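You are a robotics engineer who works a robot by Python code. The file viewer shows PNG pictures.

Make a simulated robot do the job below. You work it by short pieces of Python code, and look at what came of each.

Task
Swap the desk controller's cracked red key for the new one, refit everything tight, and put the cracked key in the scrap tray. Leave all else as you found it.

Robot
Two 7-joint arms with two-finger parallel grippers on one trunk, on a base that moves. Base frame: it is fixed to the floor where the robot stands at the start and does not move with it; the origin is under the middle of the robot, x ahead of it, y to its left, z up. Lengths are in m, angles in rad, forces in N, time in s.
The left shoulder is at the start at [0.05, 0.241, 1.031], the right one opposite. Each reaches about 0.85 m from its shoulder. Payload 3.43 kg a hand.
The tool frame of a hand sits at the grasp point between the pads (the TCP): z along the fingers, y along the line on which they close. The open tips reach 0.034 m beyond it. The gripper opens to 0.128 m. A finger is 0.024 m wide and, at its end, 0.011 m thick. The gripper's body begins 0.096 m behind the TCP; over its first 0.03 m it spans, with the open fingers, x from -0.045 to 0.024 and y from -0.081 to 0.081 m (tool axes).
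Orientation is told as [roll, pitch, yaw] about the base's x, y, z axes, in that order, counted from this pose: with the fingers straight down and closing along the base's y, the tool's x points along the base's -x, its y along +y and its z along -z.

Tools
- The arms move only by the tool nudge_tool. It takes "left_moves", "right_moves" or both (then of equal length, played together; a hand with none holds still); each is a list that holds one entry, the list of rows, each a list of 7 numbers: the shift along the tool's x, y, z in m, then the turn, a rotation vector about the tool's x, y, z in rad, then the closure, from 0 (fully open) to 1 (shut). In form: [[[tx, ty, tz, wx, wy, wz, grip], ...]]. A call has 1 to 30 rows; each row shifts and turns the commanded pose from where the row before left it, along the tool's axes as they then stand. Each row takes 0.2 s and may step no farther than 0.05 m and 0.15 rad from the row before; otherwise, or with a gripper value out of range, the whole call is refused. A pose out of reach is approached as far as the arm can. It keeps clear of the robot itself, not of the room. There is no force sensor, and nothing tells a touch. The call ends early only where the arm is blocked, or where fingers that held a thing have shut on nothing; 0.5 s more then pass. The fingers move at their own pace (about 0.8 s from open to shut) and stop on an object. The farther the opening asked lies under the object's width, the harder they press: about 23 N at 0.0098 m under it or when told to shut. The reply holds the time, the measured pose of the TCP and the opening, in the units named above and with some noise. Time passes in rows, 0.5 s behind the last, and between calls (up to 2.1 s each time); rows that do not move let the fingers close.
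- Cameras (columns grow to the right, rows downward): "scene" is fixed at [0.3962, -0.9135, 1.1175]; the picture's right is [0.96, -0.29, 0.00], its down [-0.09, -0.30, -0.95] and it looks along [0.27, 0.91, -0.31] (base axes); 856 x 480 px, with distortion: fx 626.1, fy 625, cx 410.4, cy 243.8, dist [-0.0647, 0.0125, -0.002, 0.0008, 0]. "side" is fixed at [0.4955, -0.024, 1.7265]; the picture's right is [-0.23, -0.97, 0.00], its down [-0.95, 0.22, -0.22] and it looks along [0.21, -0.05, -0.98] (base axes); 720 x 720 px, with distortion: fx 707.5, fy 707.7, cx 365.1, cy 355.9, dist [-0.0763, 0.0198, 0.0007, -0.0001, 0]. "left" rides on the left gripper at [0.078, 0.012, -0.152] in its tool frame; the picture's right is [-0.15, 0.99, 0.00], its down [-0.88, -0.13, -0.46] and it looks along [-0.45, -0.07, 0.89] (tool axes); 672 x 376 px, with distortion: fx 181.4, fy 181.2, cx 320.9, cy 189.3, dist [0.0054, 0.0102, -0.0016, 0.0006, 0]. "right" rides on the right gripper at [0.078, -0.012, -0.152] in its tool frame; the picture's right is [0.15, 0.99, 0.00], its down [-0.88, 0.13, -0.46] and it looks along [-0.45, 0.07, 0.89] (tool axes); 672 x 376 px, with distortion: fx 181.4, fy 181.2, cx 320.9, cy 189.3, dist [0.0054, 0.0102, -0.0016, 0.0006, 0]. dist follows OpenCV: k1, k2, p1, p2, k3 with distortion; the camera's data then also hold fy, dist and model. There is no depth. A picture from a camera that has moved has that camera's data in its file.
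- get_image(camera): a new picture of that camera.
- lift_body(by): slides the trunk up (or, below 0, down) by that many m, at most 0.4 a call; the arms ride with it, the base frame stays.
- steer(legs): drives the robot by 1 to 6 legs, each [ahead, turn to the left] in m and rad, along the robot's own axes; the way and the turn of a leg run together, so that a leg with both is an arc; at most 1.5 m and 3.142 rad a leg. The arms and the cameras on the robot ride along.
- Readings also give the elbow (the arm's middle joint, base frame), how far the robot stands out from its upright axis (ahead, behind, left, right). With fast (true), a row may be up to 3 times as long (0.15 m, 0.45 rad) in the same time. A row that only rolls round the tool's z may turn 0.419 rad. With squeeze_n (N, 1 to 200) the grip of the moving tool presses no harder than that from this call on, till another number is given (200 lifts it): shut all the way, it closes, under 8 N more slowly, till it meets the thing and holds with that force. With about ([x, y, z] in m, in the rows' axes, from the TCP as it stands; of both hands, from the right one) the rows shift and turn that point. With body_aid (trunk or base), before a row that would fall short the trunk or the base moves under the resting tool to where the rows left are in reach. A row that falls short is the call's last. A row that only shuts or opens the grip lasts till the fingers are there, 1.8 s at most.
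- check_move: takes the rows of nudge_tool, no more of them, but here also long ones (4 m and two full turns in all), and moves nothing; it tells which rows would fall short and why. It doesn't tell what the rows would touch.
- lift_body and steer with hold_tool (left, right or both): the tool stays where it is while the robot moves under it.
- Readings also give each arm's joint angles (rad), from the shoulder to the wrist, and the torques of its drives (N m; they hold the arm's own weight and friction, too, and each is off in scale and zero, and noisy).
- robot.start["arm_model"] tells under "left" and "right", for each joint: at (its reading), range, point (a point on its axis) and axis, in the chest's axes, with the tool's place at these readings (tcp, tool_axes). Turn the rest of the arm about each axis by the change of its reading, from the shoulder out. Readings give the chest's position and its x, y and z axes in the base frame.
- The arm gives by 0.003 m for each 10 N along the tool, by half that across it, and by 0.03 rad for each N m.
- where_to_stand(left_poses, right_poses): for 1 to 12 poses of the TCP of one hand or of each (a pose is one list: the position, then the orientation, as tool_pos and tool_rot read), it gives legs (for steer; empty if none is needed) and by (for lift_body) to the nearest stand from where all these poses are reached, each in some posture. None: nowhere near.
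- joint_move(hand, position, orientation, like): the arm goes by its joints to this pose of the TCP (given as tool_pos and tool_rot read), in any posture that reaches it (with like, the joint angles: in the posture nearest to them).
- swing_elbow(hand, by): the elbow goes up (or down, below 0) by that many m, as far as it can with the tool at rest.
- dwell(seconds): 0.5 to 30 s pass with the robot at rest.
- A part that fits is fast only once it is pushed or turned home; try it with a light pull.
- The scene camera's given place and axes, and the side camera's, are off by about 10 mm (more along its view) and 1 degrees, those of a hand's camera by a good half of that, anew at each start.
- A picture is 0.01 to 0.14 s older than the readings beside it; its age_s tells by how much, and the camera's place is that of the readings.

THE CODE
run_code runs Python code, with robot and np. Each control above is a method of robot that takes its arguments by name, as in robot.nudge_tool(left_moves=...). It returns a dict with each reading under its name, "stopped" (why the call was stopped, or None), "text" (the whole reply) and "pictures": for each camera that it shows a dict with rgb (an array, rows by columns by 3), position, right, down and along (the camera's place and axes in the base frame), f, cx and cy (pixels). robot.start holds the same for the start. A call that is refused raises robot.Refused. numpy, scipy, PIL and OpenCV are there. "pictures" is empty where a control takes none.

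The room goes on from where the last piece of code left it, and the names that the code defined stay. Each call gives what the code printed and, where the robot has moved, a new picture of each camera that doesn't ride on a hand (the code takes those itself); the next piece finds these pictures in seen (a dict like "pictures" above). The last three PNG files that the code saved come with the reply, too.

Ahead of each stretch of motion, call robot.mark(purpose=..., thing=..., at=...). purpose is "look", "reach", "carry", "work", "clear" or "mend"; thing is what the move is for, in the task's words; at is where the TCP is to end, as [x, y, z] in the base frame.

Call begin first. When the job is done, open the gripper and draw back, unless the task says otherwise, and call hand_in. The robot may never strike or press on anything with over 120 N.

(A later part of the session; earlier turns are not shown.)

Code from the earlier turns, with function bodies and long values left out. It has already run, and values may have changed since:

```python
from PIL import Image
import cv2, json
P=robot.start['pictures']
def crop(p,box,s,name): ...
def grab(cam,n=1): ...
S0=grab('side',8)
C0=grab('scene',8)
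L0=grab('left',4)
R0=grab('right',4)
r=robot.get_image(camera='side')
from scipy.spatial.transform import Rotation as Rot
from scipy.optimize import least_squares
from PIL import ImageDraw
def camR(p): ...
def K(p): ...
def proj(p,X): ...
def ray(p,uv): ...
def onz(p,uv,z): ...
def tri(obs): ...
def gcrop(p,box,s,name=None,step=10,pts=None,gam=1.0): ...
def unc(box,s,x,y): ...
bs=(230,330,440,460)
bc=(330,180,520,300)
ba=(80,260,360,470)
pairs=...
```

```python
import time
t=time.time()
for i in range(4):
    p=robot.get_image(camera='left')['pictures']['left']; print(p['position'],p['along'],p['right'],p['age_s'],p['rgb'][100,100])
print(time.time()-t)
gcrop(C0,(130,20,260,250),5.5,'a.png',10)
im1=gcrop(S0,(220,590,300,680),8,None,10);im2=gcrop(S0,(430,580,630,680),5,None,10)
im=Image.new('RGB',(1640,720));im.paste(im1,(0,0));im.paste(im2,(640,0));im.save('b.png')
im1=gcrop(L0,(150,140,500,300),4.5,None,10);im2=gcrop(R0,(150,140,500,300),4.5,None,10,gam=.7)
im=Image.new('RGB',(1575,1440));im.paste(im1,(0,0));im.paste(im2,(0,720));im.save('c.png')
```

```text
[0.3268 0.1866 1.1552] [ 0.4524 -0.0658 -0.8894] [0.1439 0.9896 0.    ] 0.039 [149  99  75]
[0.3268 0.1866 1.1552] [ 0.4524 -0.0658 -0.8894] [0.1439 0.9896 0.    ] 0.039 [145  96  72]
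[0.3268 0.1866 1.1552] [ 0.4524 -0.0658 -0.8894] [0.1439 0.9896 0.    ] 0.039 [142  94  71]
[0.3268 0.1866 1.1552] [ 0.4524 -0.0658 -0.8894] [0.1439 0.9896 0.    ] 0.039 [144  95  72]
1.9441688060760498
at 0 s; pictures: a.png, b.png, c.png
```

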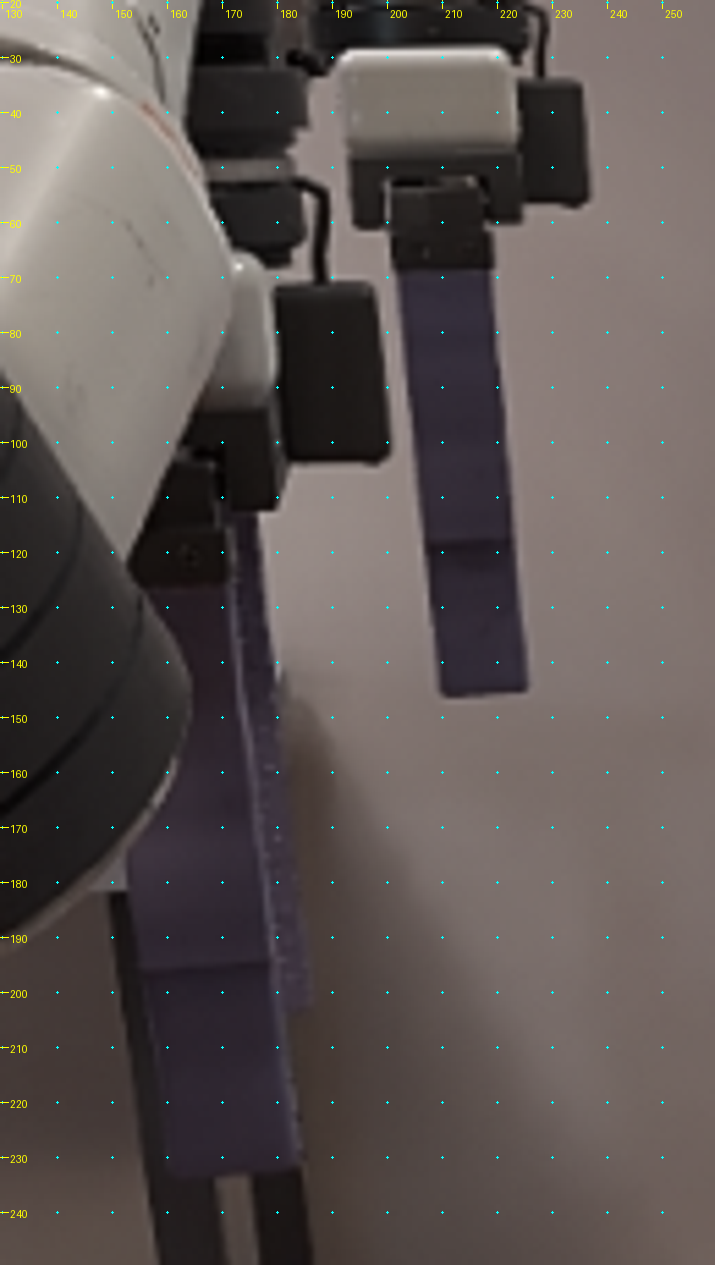

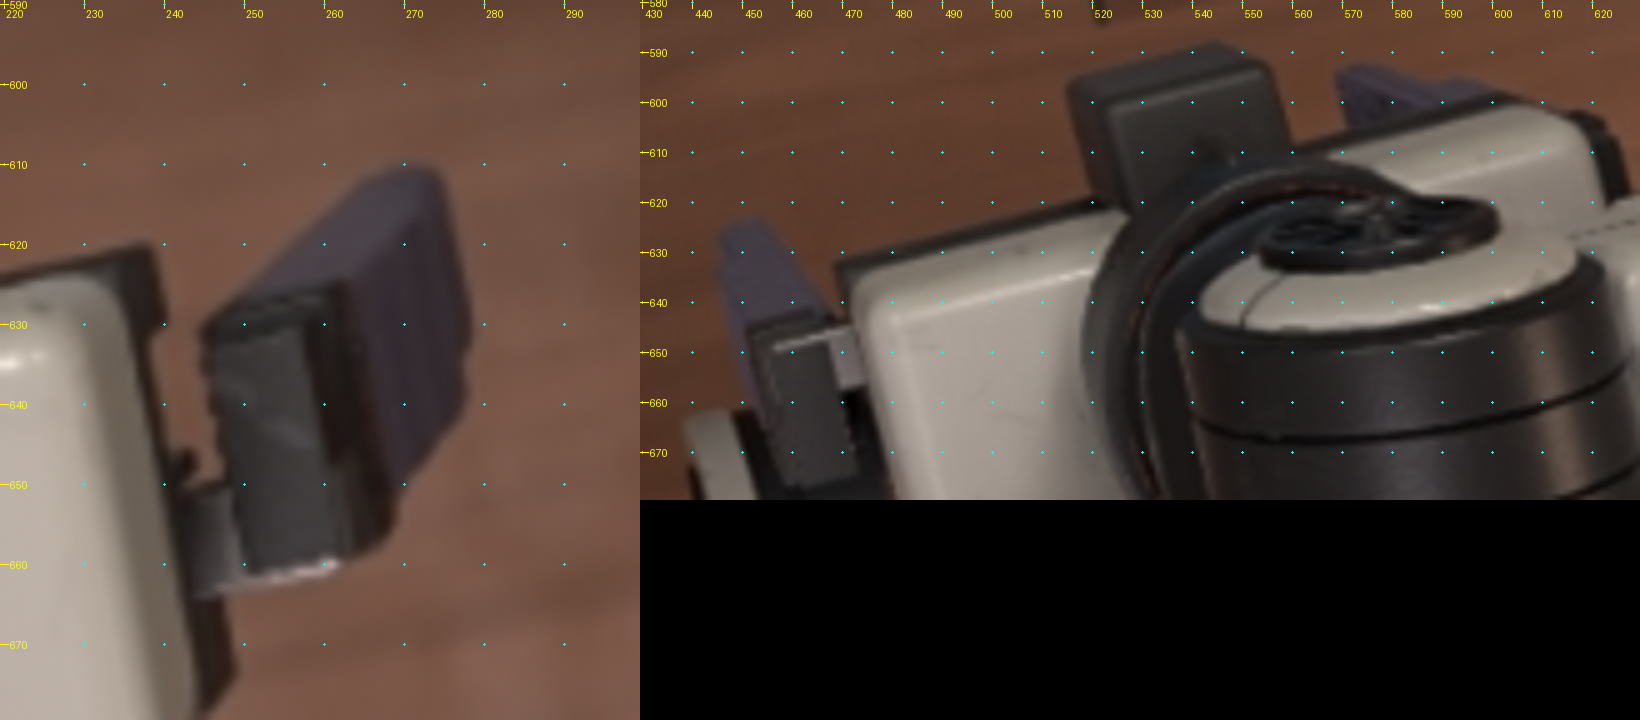

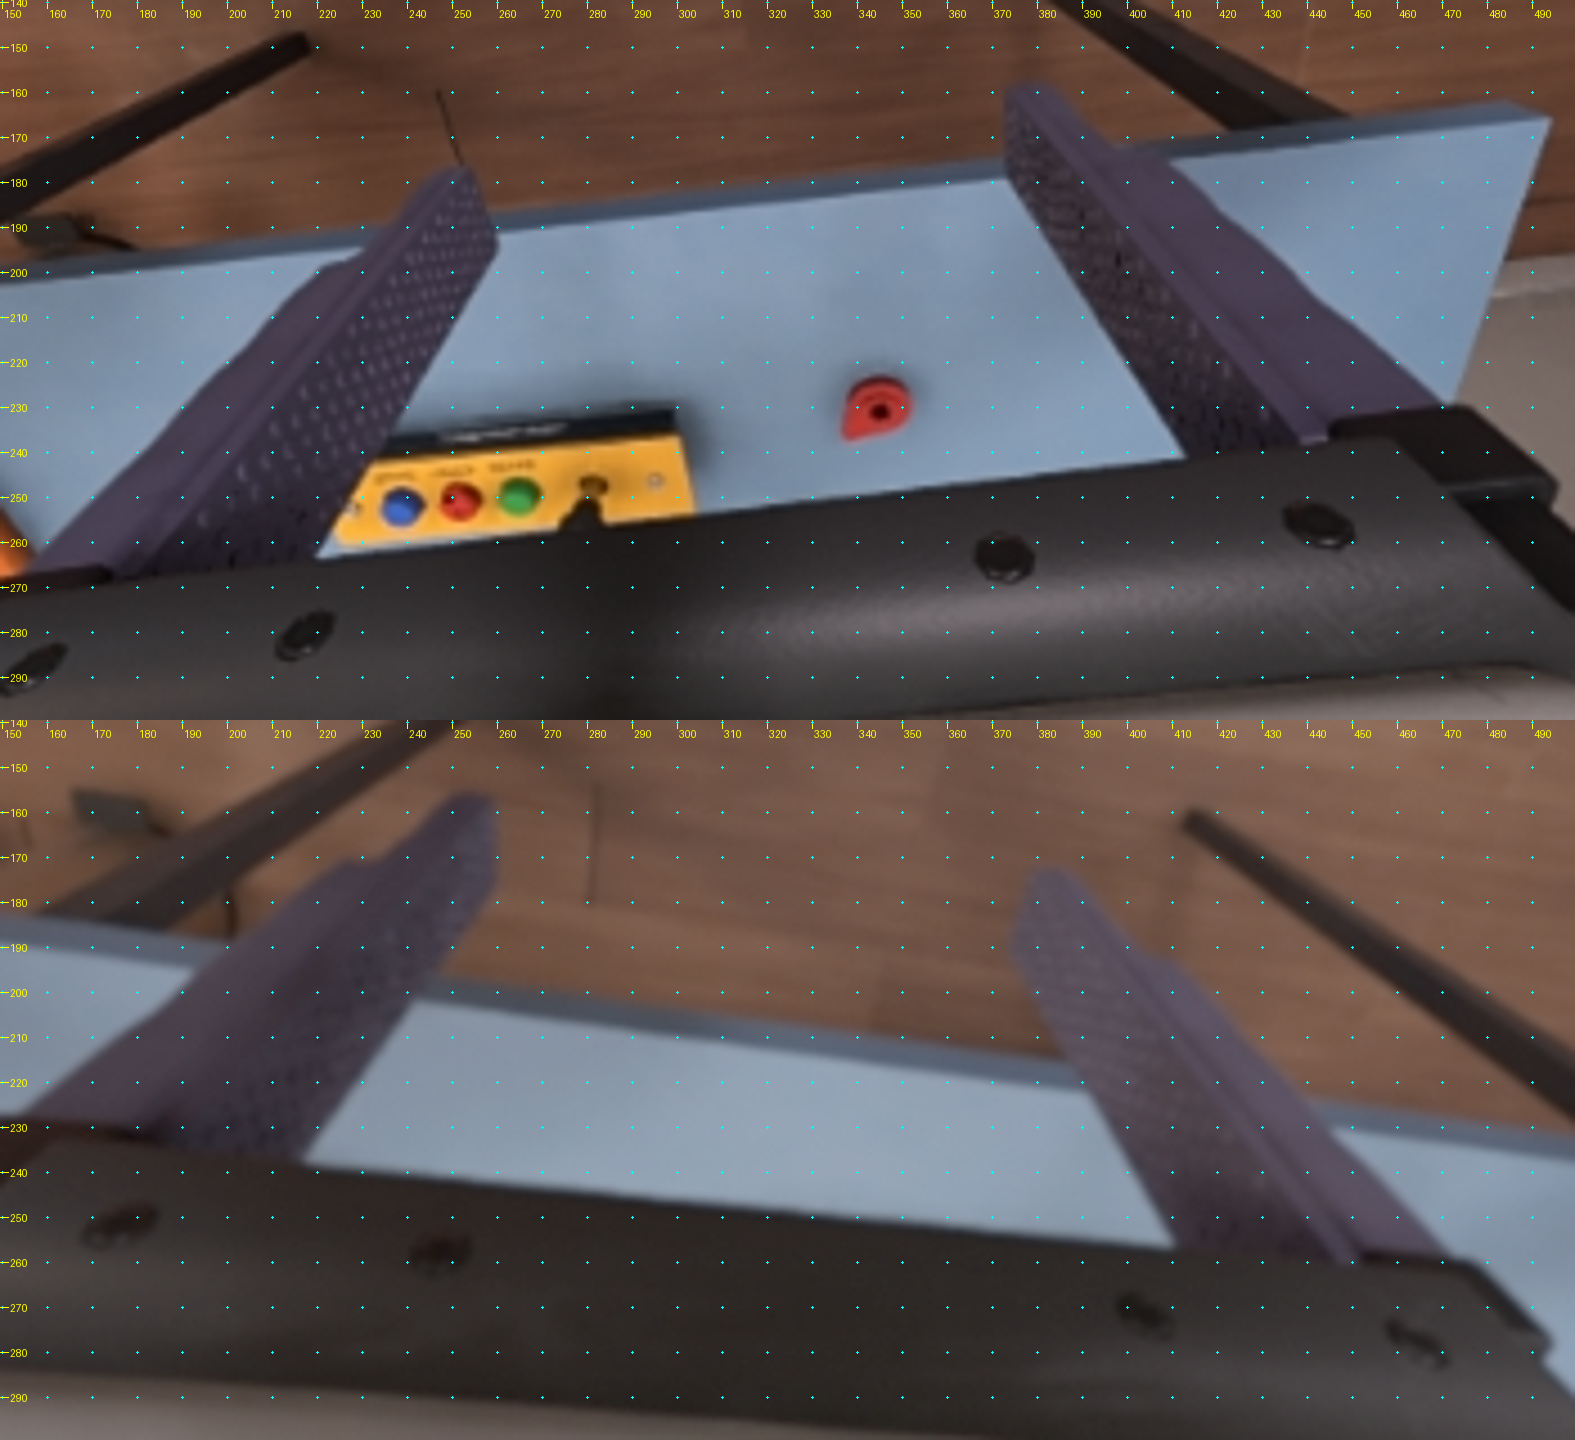

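```python
R_DOWN=np.diag([-1.,1,-1])
def rpy2R(rpy): return Rot.from_euler('xyz',rpy).as_matrix()@R_DOWN
def R2rpy(R): return Rot.from_matrix(R@R_DOWN).as_euler('xyz')
def rv(v): return Rot.from_rotvec(v).as_matrix()
def pose_of(r,h): return np.array(r[h+'_tool_pos'],float),rpy2R(r[h+'_tool_rot'])
LAST=robot.start
CORR={c:np.zeros(6) for c in ('scene','side','left','right')}
def fix(p,cam=None,c=None):
    cam=cam or p['cam']; c=CORR[cam] if c is None else c
    R=camR(p); q=dict(p); q['position']=np.array(p['position'])+R.T@c[:3]
    R2=rv(c[3:])@R; q['right'],q['down'],q['along']=R2; return q
def fproj(p,pos,R,X):
    Xc=(X-pos)@R.T; x=Xc[:,0]/Xc[:,2];y=Xc[:,1]/Xc[:,2];k1,k2,p1,p2,k3=p['dist'];r2=x*x+y*y
    d=1+k1*r2+k2*r2*r2
    return np.c_[p['f']*(x*d+2*p1*x*y+p2*(r2+2*x*x))+p['cx'],p['fy']*(y*d+p1*(r2+2*y*y)+2*p2*x*y)+p['cy']]
VIEWS={};OBS=[];PTS={};CONS=[];DV={}
def addview(name,p,cam): p['cam']=cam;p['name']=name;VIEWS[name]=p
def ob(view,pt,uv,s=0.4):
    global OBS
    if isinstance(pt,str): OBS=[o for o in OBS if not(o[0]==view and isinstance(o[1],str) and o[1]==pt)]
    OBS.append((view,pt,np.array(uv,float),s))
def tp(r,h,v):
    p,R=pose_of(r,h); return p+R@np.array(v,float)
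SV=np.array([.0005]*3+[.0012]*3)
def BA(verbose=True):
    names=sorted({o[1] for o in OBS if isinstance(o[1],str)})
    names=[n for n in names if sum(1 for o in OBS if isinstance(o[1],str) and o[1]==n)>1]
    for n in names:
        if n not in PTS: PTS[n]=tri([(fix(VIEWS[o[0]]),o[2]) for o in OBS if isinstance(o[1],str) and o[1]==n])[0]
    cams=list(CORR); used=sorted({o[0] for o in OBS}); hv=[v for v in used if VIEWS[v]['cam'] in('left','right')]
    x0=np.r_[np.concatenate([CORR[c] for c in cams]),np.zeros(6*len(hv)),np.concatenate([PTS[n] for n in names])]
    per={v:[o for o in OBS if o[0]==v and (not isinstance(o[1],str) or o[1] in names)] for v in used}
    RR={v:camR(VIEWS[v]) for v in used}
    sig={'scene':[.008,.008,.015]+[.012]*3,'side':[.008,.008,.015]+[.012]*3,'left':[.004,.004,.007]+[.007]*3,'right':[.004,.004,.007]+[.007]*3}
    def f(x,show=False):
        C={c:x[6*i:6*i+6] for i,c in enumerate(cams)};D={v:x[24+6*i:30+6*i] for i,v in enumerate(hv)}
        Q=dict(zip(names,x[24+6*len(hv):].reshape(-1,3)));res=[C[c]/sig[c] for c in cams]+[D[v]/SV for v in hv]
        for v in used:
            if not per[v]: continue
            p=VIEWS[v];c=C[p['cam']]+D.get(v,0)
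            X=np.array([Q[o[1]] if isinstance(o[1],str) else o[1] for o in per[v]])
            e=fproj(p,p['position']+RR[v].T@c[:3],rv(c[3:])@RR[v],X)-np.array([o[2] for o in per[v]])
            s=np.array([o[3] for o in per[v]])[:,None]
            res.append((e/s).ravel())
            if show:
                print(v,'rms %.2f'%np.sqrt((e**2).mean()),[(o[1] if isinstance(o[1],str) else 'tool',ee.round(1).tolist()) for o,ee in zip(per[v],e) if np.abs(ee).max()>2*o[3]])
        for g in CONS: res.append(np.atleast_1d(g(Q)))
        if show: return C,D,Q
        return np.concatenate(res)
    s=least_squares(f,x0,x_scale=1e-3,loss='soft_l1',f_scale=2)
    C,D,Q=f(s.x,True);CORR.update(C);PTS.update(Q);DV.update(D)
    sd=np.sqrt(np.diag(np.linalg.inv(s.jac.T@s.jac)))
    if verbose:
        for i,c in enumerate(cams): print(c,CORR[c],'+-',sd[6*i:6*i+6])
        for n,e in zip(names,sd[24+6*len(hv):].reshape(-1,3)): print(n,PTS[n],'+-',(e*1000).round(1))
addview('S0',S0,'side');addview('C0',C0,'scene');addview('L0',L0,'left');addview('R0',R0,'right')
for k,(a,b) in pairs.items():
    s=0.7 if k in('knob','tip') else .4
    ob('S0',k,a,s);ob('C0',k,b,s)
st=robot.start
ob('C0',tp(st,'left',[.012,-.073,.034]),(209.5,146.2),.8);ob('C0',tp(st,'left',[-.012,-.07,.034]),(225.6,145.2),.8)
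ob('C0',tp(st,'right',[.012,-.073,.034]),(160,234),1.2);ob('C0',tp(st,'right',[-.012,-.07,.034]),(183.5,231.5),1.2)
ob('C0',tp(st,'right',[-.012,.066,.034]),(186.5,203),1.2)
ob('S0',tp(st,'left',[-.012,-.069,.034]),(269.5,610.3),1.2);ob('S0',tp(st,'right',[-.012,.069,.034]),(450,623.5),1);ob('S0',tp(st,'right',[-.012,-.069,.034]),(573.5,592.8),1)
for v,h,uvs in (('L0','left',[(254,176.5),(260.5,195),(373.5,159),(372.8,179)]),('R0','right',[(259.3,156),(260,176),(379.5,172),(374,191)])):
    for q,uv in zip([(.012,-.064,.034),(-.012,-.064,.034),(.012,.064,.034),(-.012,.064,.034)],uvs): ob(v,tp(st,h,q),uv,1.)
for k,uv in dict(plNL=(300.7,236.2),scL=(295,246.6),scR=(227.6,252.9),green=(264.6,251.2),blue=(238.3,253.5),cam=(345,231)).items(): ob('L0',k,uv,.5)
ob('L0','tNL',(494.3,165.8),.5);ob('R0','tNL',(596,253.5),1);ob('C0','tNL',(271.5,195.5),1)
ob('L0','tNR',(15,217.3),1);ob('R0','tNR',(107,184.3),1)
ob('S0','new',(538,118.5),.6);ob('C0','new',(735.7,312),.6)
ob('S0','scrapNL',(572,372),1.2);ob('C0','scrapNL',(433.5,345),1.2);ob('L0','scrapNL',(138.5,248),1.5)
ob('S0','scrapFR',(640.3,278.3),1.2);ob('C0','scrapFR',(579,386.5),1.2)
ob('S0','manL',(186.3,274.8),.7);ob('C0','manL',(473.6,221.3),.7)
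ob('S0','manR',(471.3,209.5),.7);ob('C0','manR',(598,300),.7)
ob('S0','manTL',(105,76),.7);ob('C0','manTL',(547.5,83.5),1)
CONS[:]=[lambda Q:np.array([Q[k][2]-Q['plNL'][2] for k in('plFL','plFR','plNR')])/.0002, lambda Q:np.array([Q['scL'][2]-Q['scR'][2],Q['hL'][2]-Q['hR'][2],Q['tNL'][2]-Q['tNR'][2],Q['scrapNL'][2]-Q['scrapFR'][2],Q['manL'][2]-Q['manR'][2]])/.0002]
BA()
AM=robot.start['arm_model']
def FK(h,q,full=False):
    m=AM[h];R=np.eye(3);t=np.zeros(3);ps=[];ax=[]
    for i in range(7):
        p=R@np.array(m['point'][i])+t;a=R@np.array(m['axis'][i]);a/=np.linalg.norm(a);ps.append(p);ax.append(a)
        Ri=rv(a*(q[i]-m['at'][i]));R=Ri@R;t=Ri@(t-p)+p
    P_=R@np.array(m['tcp'])+t;RT=R@np.array(m['tool_axes']).T
    return (P_,RT,np.array(ps),np.array(ax)) if full else (P_,RT)
def IK(h,p,R,chest,q0,w=0.02):
    lo,hi=np.array(AM[h]['range']).T
    def f(q):
        a,B=FK(h,q); return np.r_[(a+chest-p)*10,Rot.from_matrix(B@R.T).as_rotvec()*3,w*(q-q0)]
    s=least_squares(f,np.clip(q0,lo+1e-3,hi-1e-3),bounds=(lo,hi));a,B=FK(h,s.x)
    return s.x,np.linalg.norm(a+chest-p),np.linalg.norm(Rot.from_matrix(B@R.T).as_rotvec())
```

```text
C0 rms 0.23 []
L0 rms 0.30 []
R0 rms 0.36 []
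S0 rms 0.24 []
scene [ 0.0026 -0.0023 -0.0069  0.0033 -0.0111 -0.0215] +- [0.0031 0.0018 0.0047 0.0026 0.003  0.0045]
side [-0.0051  0.0027 -0.0019  0.0056  0.0074  0.0043] +- [0.004  0.0046 0.0029 0.0058 0.0046 0.0027]
left [ 0.0064 -0.0029  0.0029  0.0005 -0.0017 -0.0042] +- [0.0011 0.0013 0.0015 0.0048 0.0035 0.0033]
right [ 0.0003 -0.0001  0.0029  0.0037 -0.0048 -0.0045] +- [0.0011 0.0014 0.0015 0.0059 0.0036 0.0037]
blue [ 0.6458 -0.0638  0.8182] +- [1.4 1.  1.8]
cam [0.6357 0.2105 0.7924] +- [1.6 1.4 2. ]
green [0.6479 0.0035 0.8183] +- [1.4 1.  1.8]
hL [0.7973 0.009  0.7874] +- [2.2 1.4 2.5]
hR [ 0.7963 -0.0309  0.7874] +- [2.2 1.3 2.5]
knob [0.6492 0.0448 0.8519] +- [1.5 1.3 2. ]
manL [0.8667 0.1616 0.7815] +- [2.8 2.  3. ]
manR [ 0.871  -0.2555  0.7815] +- [2.8 2.  3. ]
manTL [1.0187 0.1647 1.0384] +- [3.6 2.2 3.6]
new [ 0.9809 -0.3839  0.8007] +- [3.4 2.6 3.4]
plFL [0.6797 0.0979 0.8086] +- [1.6 1.2 1.8]
plFR [ 0.6732 -0.1127  0.8086] +- [1.6 1.2 1.8]
plNL [0.622  0.1    0.8086] +- [1.4 1.1 1.8]
plNR [ 0.6156 -0.1109  0.8085] +- [1.3 1.1 1.8]
scL [0.6501 0.0811 0.812 ] +- [1.5 1.1 1.8]
scR [ 0.6451 -0.0937  0.812 ] +- [1.4 1.1 1.8]
scrapFR [ 0.714  -0.4574  0.7944] +- [2.4 2.7 2.3]
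scrapNL [ 0.6086 -0.3254  0.7944] +- [1.8 2.1 2.2]
tNL [0.517  0.5438 0.7768] +- [2.4 5.  3.4]
tNR [ 0.4857 -0.5479  0.7768] +- [3.3 6.  3.4]
tip [0.8107 0.3012 0.7828] +- [2.7 2.5 3.2]
at 0 s; pictures: none, as the robot has not moved
```

```python
S=fix(S0);C=fix(C0)
for n,(x,y),z in [('tip',(79,370),.784),('neck',(415,270),.789),('butt',(777,165),.794),('r1a',(440,213),.79),('r1b',(465,304),.79),('w a',(488,205),.79),('w b',(513,284),.79),('mida',(580,160),.792),('midb',(610,273),.792),('enda',(710,120),.793),('endb',(742,235),.793)]:
    print(n,onz(S,unc(ba,5,x,y),z))
print(tri([(S,unc(ba,5,712,172)),(C,unc(bc,7,905,258))]))
print('chest front',[ (lambda o,d:o+d*(y-o[1])/d[1])(*ray(C,(48,270))) for y in(-.1,0,.05)],[ (lambda o,d:o+d*(y-o[1])/d[1])(*ray(C,(15,328))) for y in(-.1,0)])
print('wheel',onz(fix(L0),(296,58),.08),onz(fix(R0),(410,84),.08))
for n,uv in [('kl',(367,478)),('kr',(517,478)),('gl',(618,463)),('gr',(746,463)),('sl',(249,543)),('sr',(298,543))]:
    print(n,onz(S,unc(bs,7,*uv),{'k':.847,'g':.81,'s':.81}[n[0]]))
gcrop(C0,(350,200,440,295),14,'a.png',10)
gcrop(C0,(412,195,482,245),16,'b.png',10,gam=.7)
gcrop(S0,(150,140,400,265),6.4,'c.png',0)
```

```text
tip [0.8104 0.3008 0.784 ]
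neck [0.8155 0.2023 0.789 ]
butt [0.8205 0.0976 0.794 ]
r1a [0.8298 0.1926 0.79  ]
r1b [0.8023 0.19   0.79  ]
w a [0.829 0.179 0.79 ]
w b [0.8049 0.176  0.79  ]
mida [0.8352 0.1513 0.792 ]
midb [0.8012 0.1487 0.792 ]
enda [0.838  0.1136 0.793 ]
endb [0.8032 0.1109 0.793 ]
(array([0.817 , 0.1136, 0.8087]), [array([-0. ,  0.3]), array([ 0.2, -0.1])])
chest front [array([ 0.1806, -0.1   ,  0.86  ]), array([0.1542, 0.    , 0.828 ]), array([0.141, 0.05 , 0.812])] [array([ 0.1281, -0.1   ,  0.788 ]), array([0.0953, 0.    , 0.7472])]
wheel [0.1521 0.1013 0.08  ] [0.1566 0.2739 0.08  ]
kl [0.6521 0.0586 0.847 ]
kr [0.6461 0.0322 0.847 ]
gl [0.651  0.0152 0.81  ]
gr [ 0.6456 -0.0082  0.81  ]
sl [0.6517 0.0858 0.81  ]
sr [0.6496 0.0769 0.81  ]
at 0 s; pictures: a.png, b.png, c.png
```

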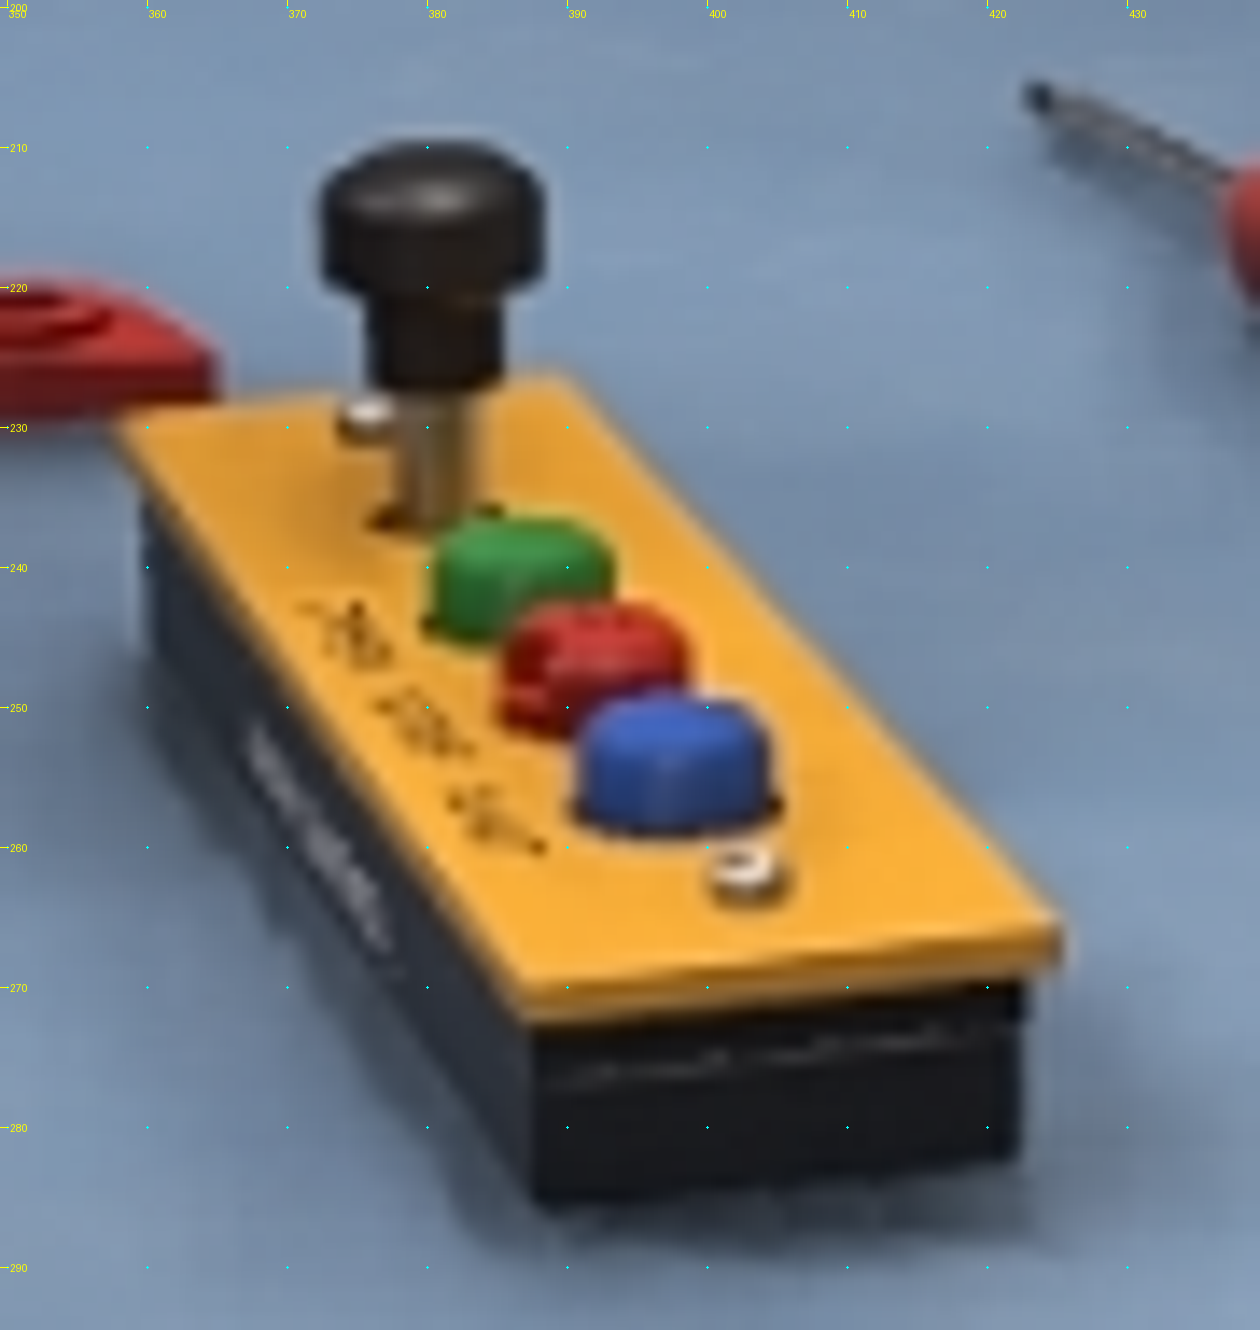

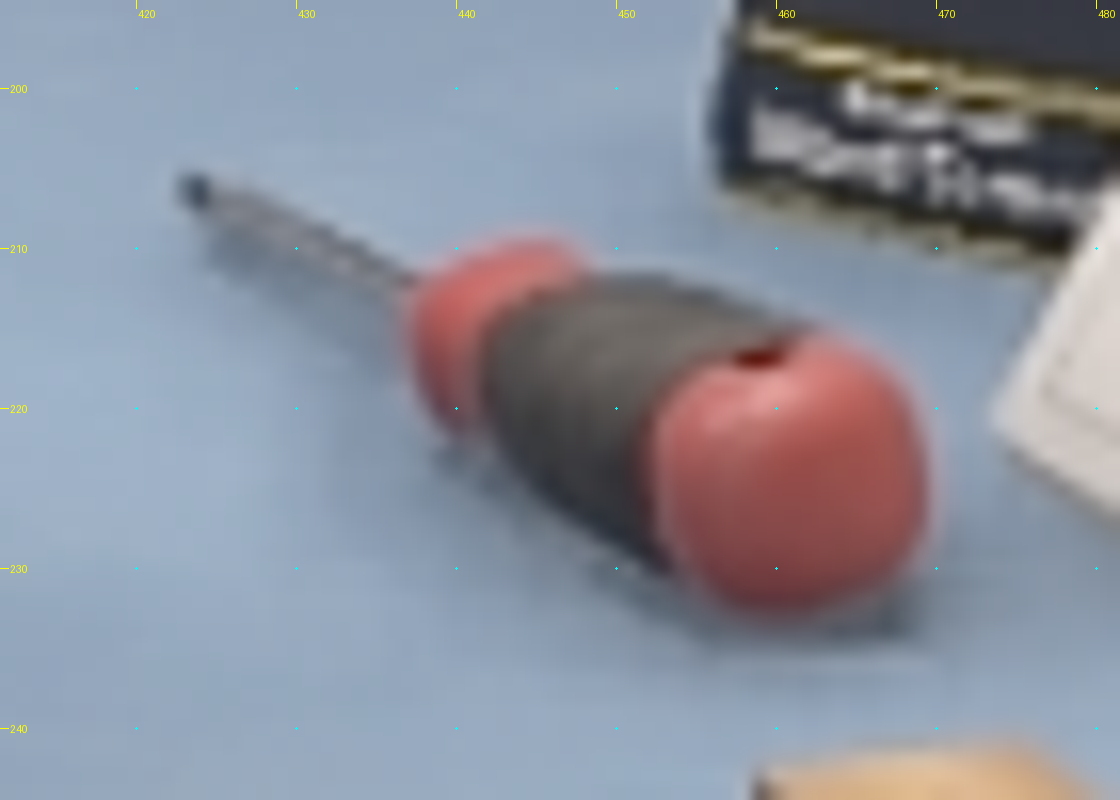

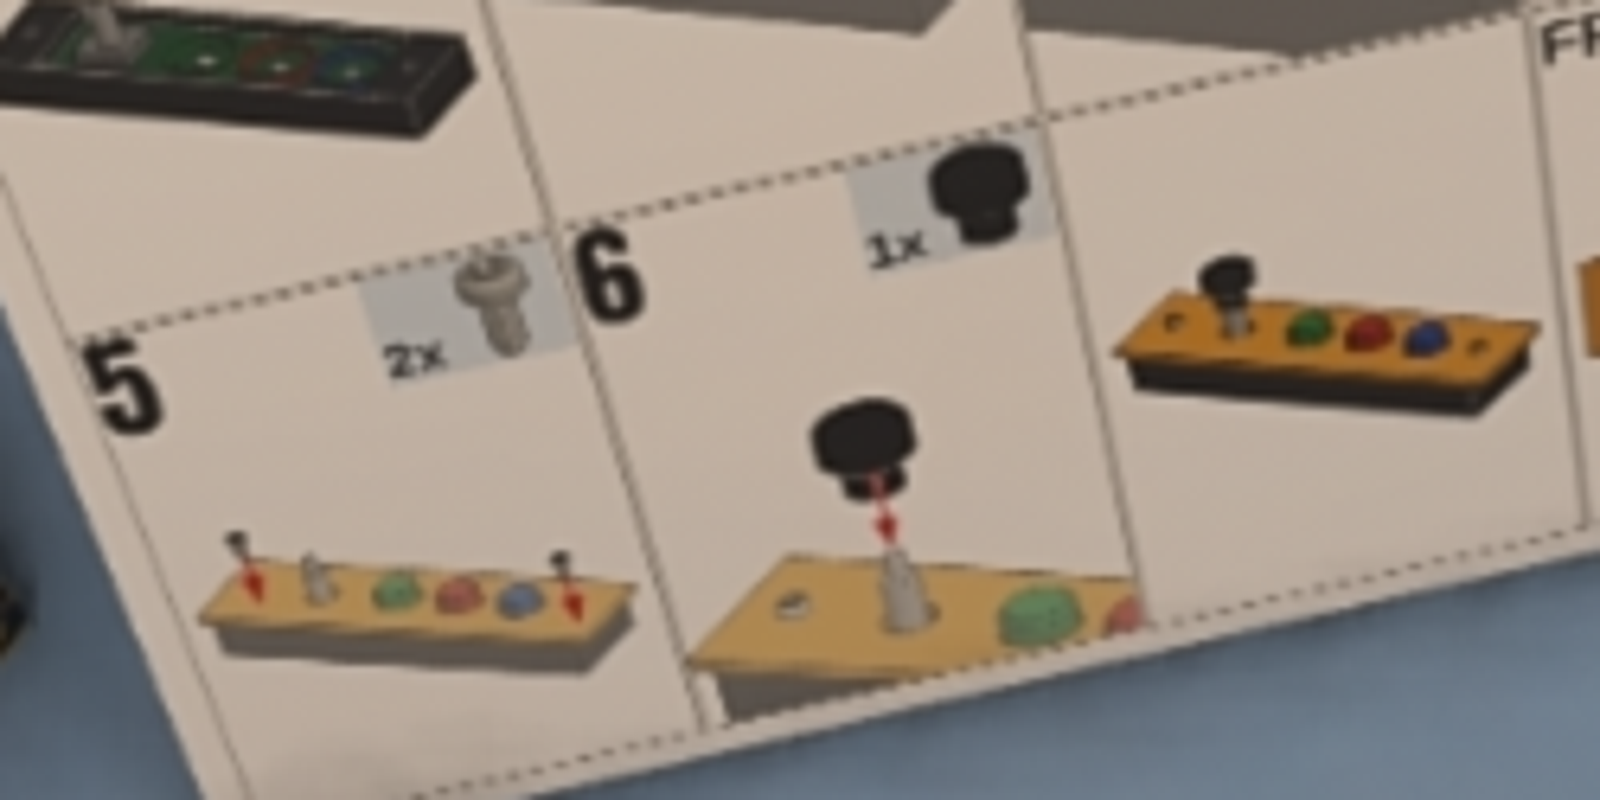

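```python
def Rt(yaw,tilt=0.):
    # fingers down, yawed; tilt>0 swings the fingers toward the camera side (tool +x)
    return rpy2R([0,0,yaw])@rv([0,tilt,0])
def Rzx(z,x):
    z=np.array(z,float);z/=np.linalg.norm(z);x=np.array(x,float);x-=z*(x@z);x/=np.linalg.norm(x);return np.c_[x,np.cross(z,x),z]
print(Rt(-np.pi/2,.4))
def HO(psi,th): return Rzx([np.cos(th)*np.cos(psi),np.cos(th)*np.sin(psi),-np.sin(th)],[0,0,-1])
qR0=np.array(AM['right']['at']);qL0=np.array(AM['left']['at'])
for bx,lift in [(.28,.13),(.31,.13)]:
    ch=np.array([bx,0,1.031+lift]);print('---',bx,lift)
    for n,h,tipp,R in [('hold','right',(.645,-.07,.795),Rt(-1.6,.9)),('drv20','right',(.818,.15,.783),Rt(-1.52,.35)),('drv25','right',(.818,.15,.783),Rt(-1.52,.44)),
        ('new15','right',(.981,-.384,.79),Rt(-3.36,.26)),('new20','right',(.981,-.384,.79),Rt(-3.36,.35)),('new25','right',(.981,-.384,.79),Rt(-3.36,.44)),
        ('hL','right',(.797,.009,.79),Rt(-1.6)),('scL','right',(.65,.081,.81),Rt(-1.6)),('scrap','right',(.66,-.39,.79),Rt(-1.6)),
        ('ho60','right',(.73,.10,.97),HO(1.05,.4)),('ho45','right',(.73,.10,.97),HO(.8,.4)),
        ('L scL','left',(.65,.081,.954),Rt(1.5)),('L scR','left',(.645,-.094,.954),Rt(1.5)),('L hR','left',(.796,-.031,.94),Rt(1.5)),('L ho','left',(.73,.1,1.04),Rt(1.5)),('L knob','left',(.649,.045,.835),Rt(0))]:
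        q0=(qR0 if h=='right' else qL0).copy();q0[6]=0
        q,e,er=IK(h,np.array(tipp)-R[:,2]*.034,R,ch,q0)
        print(n,q.round(2),round(e,4),round(er,3),(FK(h,q,True)[2][3]+ch).round(2))
def P6(tipp,R): return [float(v) for v in np.r_[np.array(tipp)-R[:,2]*.034,R2rpy(R)]]
print(robot.where_to_stand(left_poses=[P6((.645,-.094,.954),Rt(1.5)),P6((.796,-.031,.94),Rt(1.5))],right_poses=[P6((.818,.15,.783),Rt(-1.52,.35)),P6((.981,-.384,.79),Rt(-3.36,.35))])['text'])
```

```text
[[-0.      1.     -0.    ]
 [ 0.9211  0.      0.3894]
 [ 0.3894  0.     -0.9211]]
--- 0.28 0.13
hold [ 0.65  1.04 -1.14  1.98 -1.37  0.76 -1.05] 0.0 0.0 [ 0.44 -0.5   1.03]
drv20 [ 1.27 -0.21 -1.43  0.67 -1.66  1.21 -0.81] 0.0001 0.0 [ 0.62 -0.16  1.08]
drv25 [ 1.23 -0.13 -1.39  0.76 -1.64  1.16 -0.83] 0.0001 0.0 [ 0.62 -0.18  1.06]
new15 [ 1.36  0.39 -1.44  0.37 -1.74  1.15  0.21] 0.0002 0.0 [ 0.62 -0.34  1.1 ]
new20 [ 1.3   0.56 -1.39  0.71 -1.89  1.1   0.41] 0.0001 0.0 [ 0.59 -0.39  1.09]
new25 [ 1.24  0.65 -1.34  0.91 -2.02  1.04  0.54] 0.0 0.0 [ 0.58 -0.41  1.08]
hL [ 1.34  0.06 -1.54  1.11 -1.79  1.48 -0.49] 0.0 0.0 [ 0.63 -0.24  1.09]
scL [ 1.31 -0.01 -1.56  1.56 -1.83  1.58  0.03] 0.0 0.0 [ 0.63 -0.22  1.08]
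scrap [ 1.17  1.36 -1.45  1.95 -1.75  1.35 -0.94] 0.0 0.0 [ 0.41 -0.54  1.13]
ho60 [ 1.46  0.64 -1.77  2.19 -2.86  0.56 -1.93] 0.0 0.0 [ 0.59 -0.41  1.13]
ho45 [ 0.63  0.37 -1.    2.27 -2.86  1.14 -2.57] 0.0044 0.026 [ 0.51 -0.34  0.93]
L scL [ 1.6   0.51 -1.39  2.   -1.47  1.74 -0.14] 0.0 0.0 [0.61 0.37 1.17]
L scR [ 1.66 -0.05 -1.46  1.55 -1.49  1.68 -0.03] 0.0 0.0 [0.64 0.2  1.19]
L hR [ 1.63  0.01 -1.5   1.09 -1.55  1.66 -0.55] 0.0 0.0 [0.64 0.22 1.18]
L ho [ 1.74  0.45 -1.33  1.62 -1.39  1.88 -0.43] 0.0 0.0 [0.61 0.36 1.22]
L knob [ 1.46  0.4  -1.64  1.94 -1.71  1.51 -1.6 ] 0.0 0.0 [0.62 0.34 1.13]
--- 0.31 0.13
hold [ 0.66  1.11 -1.23  2.08 -1.39  0.67 -1.02] 0.0 0.0 [ 0.46 -0.51  1.04]
drv20 [ 1.25 -0.11 -1.45  0.92 -1.71  1.21 -0.65] 0.0001 0.0 [ 0.65 -0.19  1.07]
drv25 [ 1.2  -0.04 -1.41  0.99 -1.7   1.16 -0.68] 0.0001 0.0 [ 0.65 -0.21  1.05]
new15 [ 1.3   0.61 -1.38  0.79 -1.86  1.2   0.42] 0.0 0.0 [ 0.62 -0.4   1.09]
new20 [ 1.24  0.69 -1.33  0.98 -1.97  1.14  0.54] 0.0 0.0 [ 0.6  -0.42  1.08]
new25 [ 1.18  0.76 -1.29  1.13 -2.09  1.09  0.64] 0.0 0.0 [ 0.58 -0.44  1.07]
hL [ 1.32  0.12 -1.54  1.28 -1.81  1.5  -0.38] 0.0 0.0 [ 0.66 -0.26  1.09]
scL [ 1.3  -0.   -1.57  1.66 -1.84  1.6   0.12] 0.0 0.0 [ 0.66 -0.22  1.08]
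scrap [ 1.17  1.44 -1.49  2.05 -1.77  1.32 -0.91] 0.0 0.0 [ 0.42 -0.55  1.14]
ho60 [ 1.35  0.66 -1.68  2.29 -2.86  0.67 -2.  ] 0.0001 0.0 [ 0.61 -0.42  1.1 ]
ho45 [ 0.68  0.41 -1.07  2.35 -2.86  1.19 -2.48] 0.0095 0.053 [ 0.55 -0.35  0.94]
L scL [ 1.6   0.52 -1.38  2.1  -1.44  1.73 -0.04] 0.0 0.0 [0.64 0.38 1.17]
L scR [ 1.66 -0.06 -1.45  1.64 -1.48  1.68  0.07] 0.0 0.0 [0.67 0.2  1.19]
L hR [ 1.63  0.06 -1.49  1.26 -1.54  1.67 -0.44] 0.0 0.0 [0.67 0.24 1.18]
L ho [ 1.74  0.49 -1.3   1.74 -1.35  1.88 -0.33] 0.0 0.0 [0.64 0.37 1.21]
L knob [ 1.46  0.4  -1.65  2.04 -1.72  1.51 -1.5 ] 0.0 0.0 [0.65 0.34 1.13]
legs: None
by: None
at 0 s; pictures: scene, side
```

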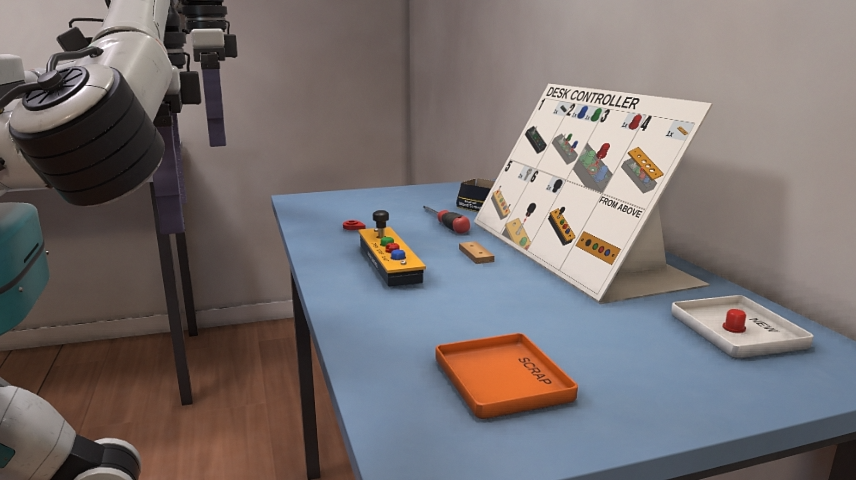

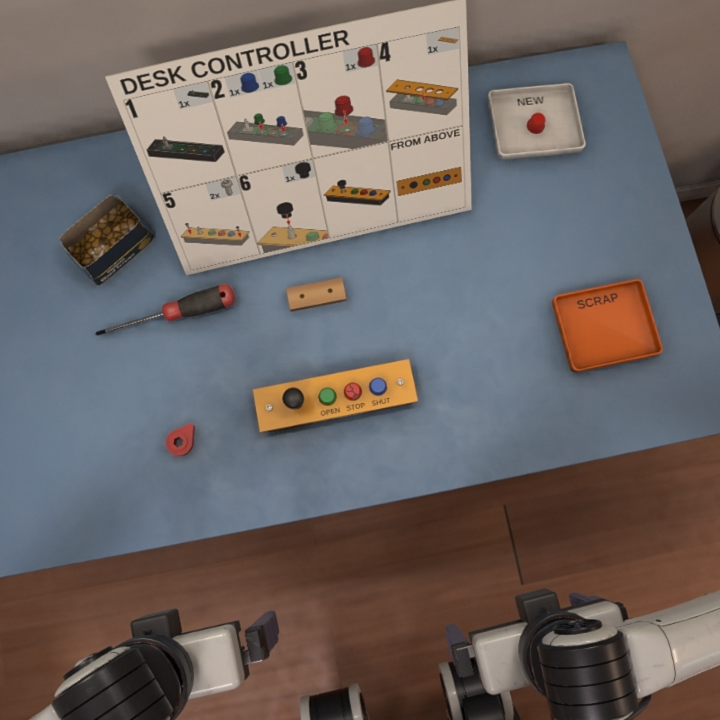

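```python
def wts(l=None,r=None):
    kw={}
    if l: kw['left_poses']=l
    if r: kw['right_poses']=r
    return robot.where_to_stand(**kw)['text'].replace('\n',' ')
A=P6((.645,-.094,.954),Rt(1.5));A2=P6((.65,.081,.954),Rt(1.5));B=P6((.796,-.031,.94),Rt(1.5));D=P6((.818,.15,.783),Rt(-1.52,.35));N=P6((.981,-.384,.79),Rt(-3.36,.35))
print('LscR',wts([A]));print('LscL',wts([A2]));print('LhR',wts([B]));print('drv',wts(None,[D]));print('new',wts(None,[N]));print('new30',wts(None,[P6((.981,-.384,.79),Rt(-3.36,.52))]))
print('new0',wts(None,[P6((.981,-.384,.79),Rt(-3.36,0))]))
print('hL',wts(None,[P6((.797,.009,.79),Rt(-1.6))]))
print('all but new',wts([A,A2,B],[D]))
```

```text
LscR legs: [[0.0, -0.321], [0.2372, 0.0], [0.0, 0.321]] by: 0.0
LscL legs: [[0.15, 0.0]] by: 0.1
LhR legs: [[0.0, -0.644], [0.375, 0.0], [0.0, 0.644]] by: 0.0
drv legs: [[0.0, 0.644], [0.375, 0.0], [0.0, -0.644]] by: 0.0
new legs: [[0.0, -0.244], [0.3092, 0.0], [0.0, 0.506]] by: 0.0
new30 legs: [[0.3, 0.0], [0.0, 0.262]] by: 0.0
new0 legs: [[0.0, -0.244], [0.3092, 0.0], [0.0, 0.768]] by: 0.1
hL legs: [[0.0, 0.244], [0.3092, 0.0], [0.0, -0.244]] by: 0.0
all but new legs: None by: None
at 0 s; pictures: scene, side
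```

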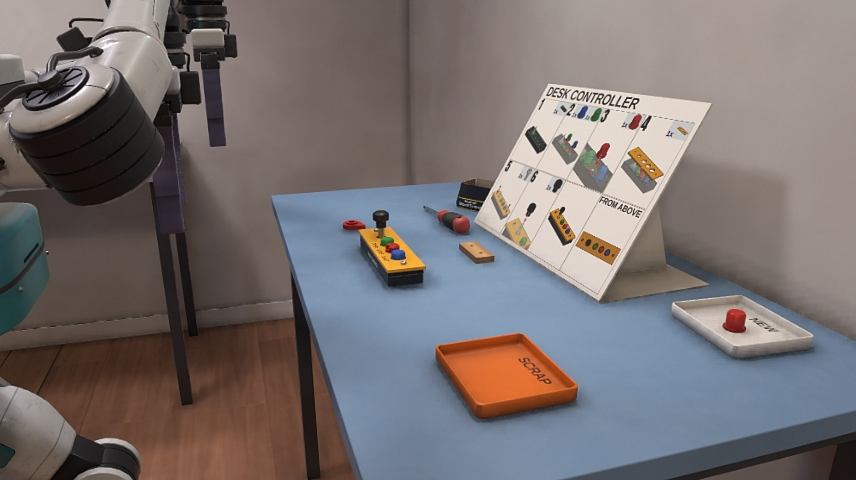

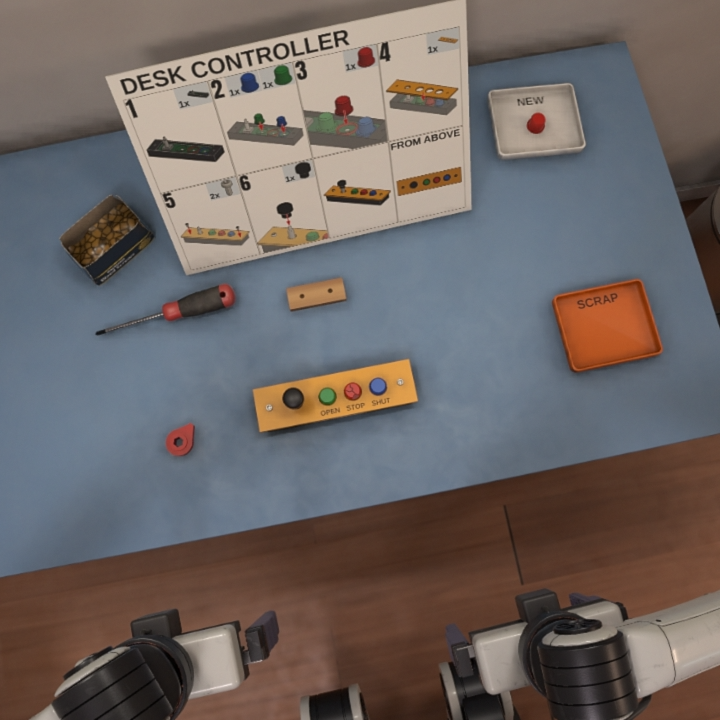

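```python
CMD={h:(np.array(robot.start[h+'_tool_pos'],float),R_DOWN.copy()) for h in('left','right')}
GRIP={'left':0.,'right':0.}
def g_of(w): return float(np.clip(1-w/.128,0,1))
def rows_of(start,poses,grips):
    p,R=start;rows=[]
    for (p2,R2),g in zip(poses,grips):
        rows.append([float(v) for v in np.r_[R.T@(p2-p),Rot.from_matrix(R.T@R2).as_rotvec(),g]]);p,R=p2,R2
    return rows
def TP(tipp,R): return (np.array(tipp,float)-R[:,2]*.034,R)
def chk(h,poses,sh=(0,0,0)):
    poses=[(p-np.array(sh),R) for p,R in poses]
    return robot.check_move(**{h+'_moves':[rows_of(CMD[h],poses,[GRIP[h]]*len(poses))]})['text']
for sh in [(.31,0,.12),(.29,0,.10)]:
    print(sh)
    print('new',chk('right',[TP((.8,-.35,.95),Rt(-1.7,.2)),TP((.981,-.384,.85),Rt(-3.36,.35)),TP((.981,-.384,.79),Rt(-3.36,.35)),TP((.981,-.384,.79),Rt(-3.36,.2))],sh))
    print('hL',chk('right',[TP((.8,-.2,.88),Rt(-1.6)),TP((.797,.009,.79),Rt(-1.6))],sh))
    print('drv',chk('right',[TP((.8,-.2,.88),Rt(-1.6)),TP((.818,.15,.783),Rt(-1.52,.4))],sh))
    print('L',chk('left',[TP((.65,.081,.954),Rt(0)),TP((.65,.081,.954),Rt(2.3)),TP((.65,.081,.954),Rt(4.5)),TP((.796,-.031,.94),Rt(3))],sh))
```

```text
(0.31, 0, 0.12)
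new every row is in reach
hL every row is in reach
drv every row is in reach
L every row is in reach
(0.29, 0, 0.1)
new every row is in reach
hL every row is in reach
drv every row is in reach
L every row is in reach
at 0 s; pictures: scene, side
```

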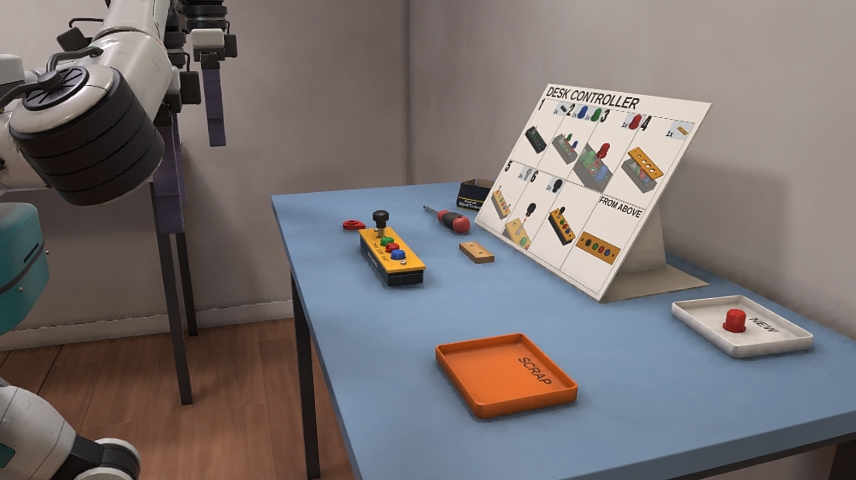

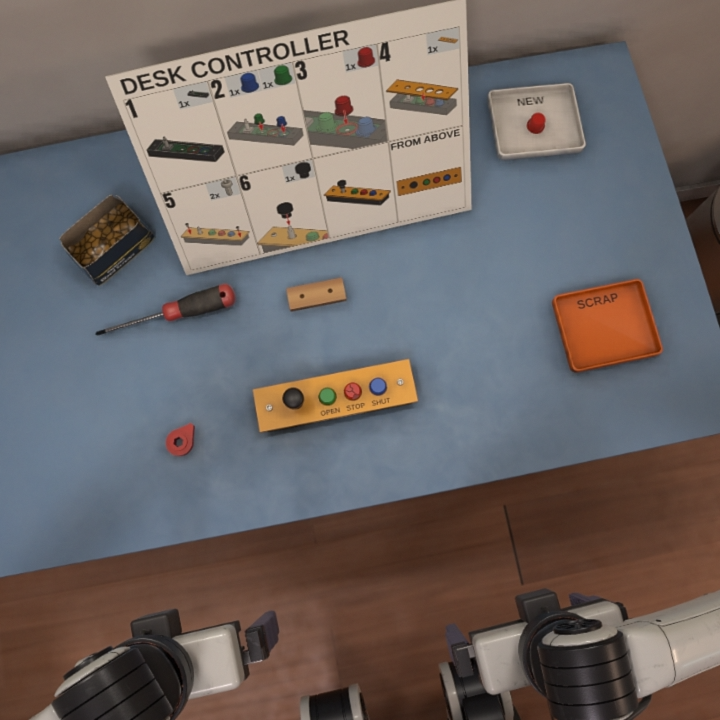

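```python
robot.mark(purpose='reach',thing='desk controller',at=[0.638,-0.146,0.959])
r=robot.lift_body(by=0.11,hold_tool='both');print(r['text'])
if not r['stopped']:
    r=robot.steer(legs=[[0.295,0]]);print(r['text'])
LAST=r
READ={}
def snap(tag,cams=('left','right','scene','side'),n=3):
    out=[]
    for c in cams:
        nm={'left':'L','right':'R','scene':'C','side':'S'}[c]+str(tag)
        p=grab(c,n);addview(nm,p,c);globals()[nm]=p;out.append(p)
    READ[str(tag)]=LAST
    return out
snap(1)
gcrop(L1,(150,40,500,300),4.5,'a.png',20);gcrop(R1,(150,40,550,300),4,'b.png',20)
```

```text
time_s: 2.3
left_tool_pos: [0.4041, 0.1757, 1.0034]
left_tool_rot: [-0.001, 0.001, 0.0]
left_opening: 0.1278
left_joint angles: [1.648, 0.764, -1.344, 1.96, -1.41, 1.808, -1.918]
left_joint torques: [18.12, -0.52, 7.87, -0.74, 0.1, 0.16, 0.03]
left_elbow: [0.2868, 0.4411, 1.1635]
right_tool_pos: [0.3422, -0.1469, 0.9578]
right_tool_rot: [0.001, -0.001, 0.0]
right_opening: 0.1279
right_joint angles: [1.417, 0.719, -1.215, 2.203, -1.513, 1.845, -1.672]
right_joint torques: [11.37, -0.15, 5.62, -1.0, -0.17, 0.11, 0.3]
right_elbow: [0.2924, -0.4319, 1.1116]
trunk travel left (down, up): [-0.313, 0.088]
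robot x, y, heading: [0.0012, -0.0013, -0.001]
stands out: [0.45, 0.28, 0.506, 0.498]
chest position: [0.0003, 0.0003, 1.1419]
chest axes: [[1.0, 0.0, -0.0001], [0.0, 1.0, 0.0], [0.0001, 0.0, 1.0]]
time_s: 4.5
left_tool_pos: [0.6929, 0.1755, 1.0035]
left_tool_rot: [-0.001, 0.001, 0.0]
left_opening: 0.1278
left_joint angles: [1.649, 0.764, -1.344, 1.96, -1.408, 1.808, -1.918]
left_joint torques: [17.77, -0.14, 7.69, -0.73, 0.05, 0.03, -0.01]
left_elbow: [0.5738, 0.4438, 1.164]
right_tool_pos: [0.6309, -0.1467, 0.9578]
right_tool_rot: [0.001, -0.001, 0.0]
right_opening: 0.1279
right_joint angles: [1.417, 0.719, -1.213, 2.201, -1.513, 1.845, -1.672]
right_joint torques: [11.1, 0.32, 5.26, -1.13, -0.24, 0.03, 0.23]
right_elbow: [0.5827, -0.4301, 1.1123]
trunk travel left (down, up): [-0.314, 0.087]
robot x, y, heading: [0.2906, -0.0002, 0.004]
stands out: [0.45, 0.28, 0.506, 0.498]
chest position: [0.2891, 0.0009, 1.143]
chest axes: [[1.0, -0.0002, -0.0004], [0.0002, 1.0, 0.0], [0.0004, 0.0, 1.0]]
at 5 s; pictures: scene, side, a.png, b.png
```

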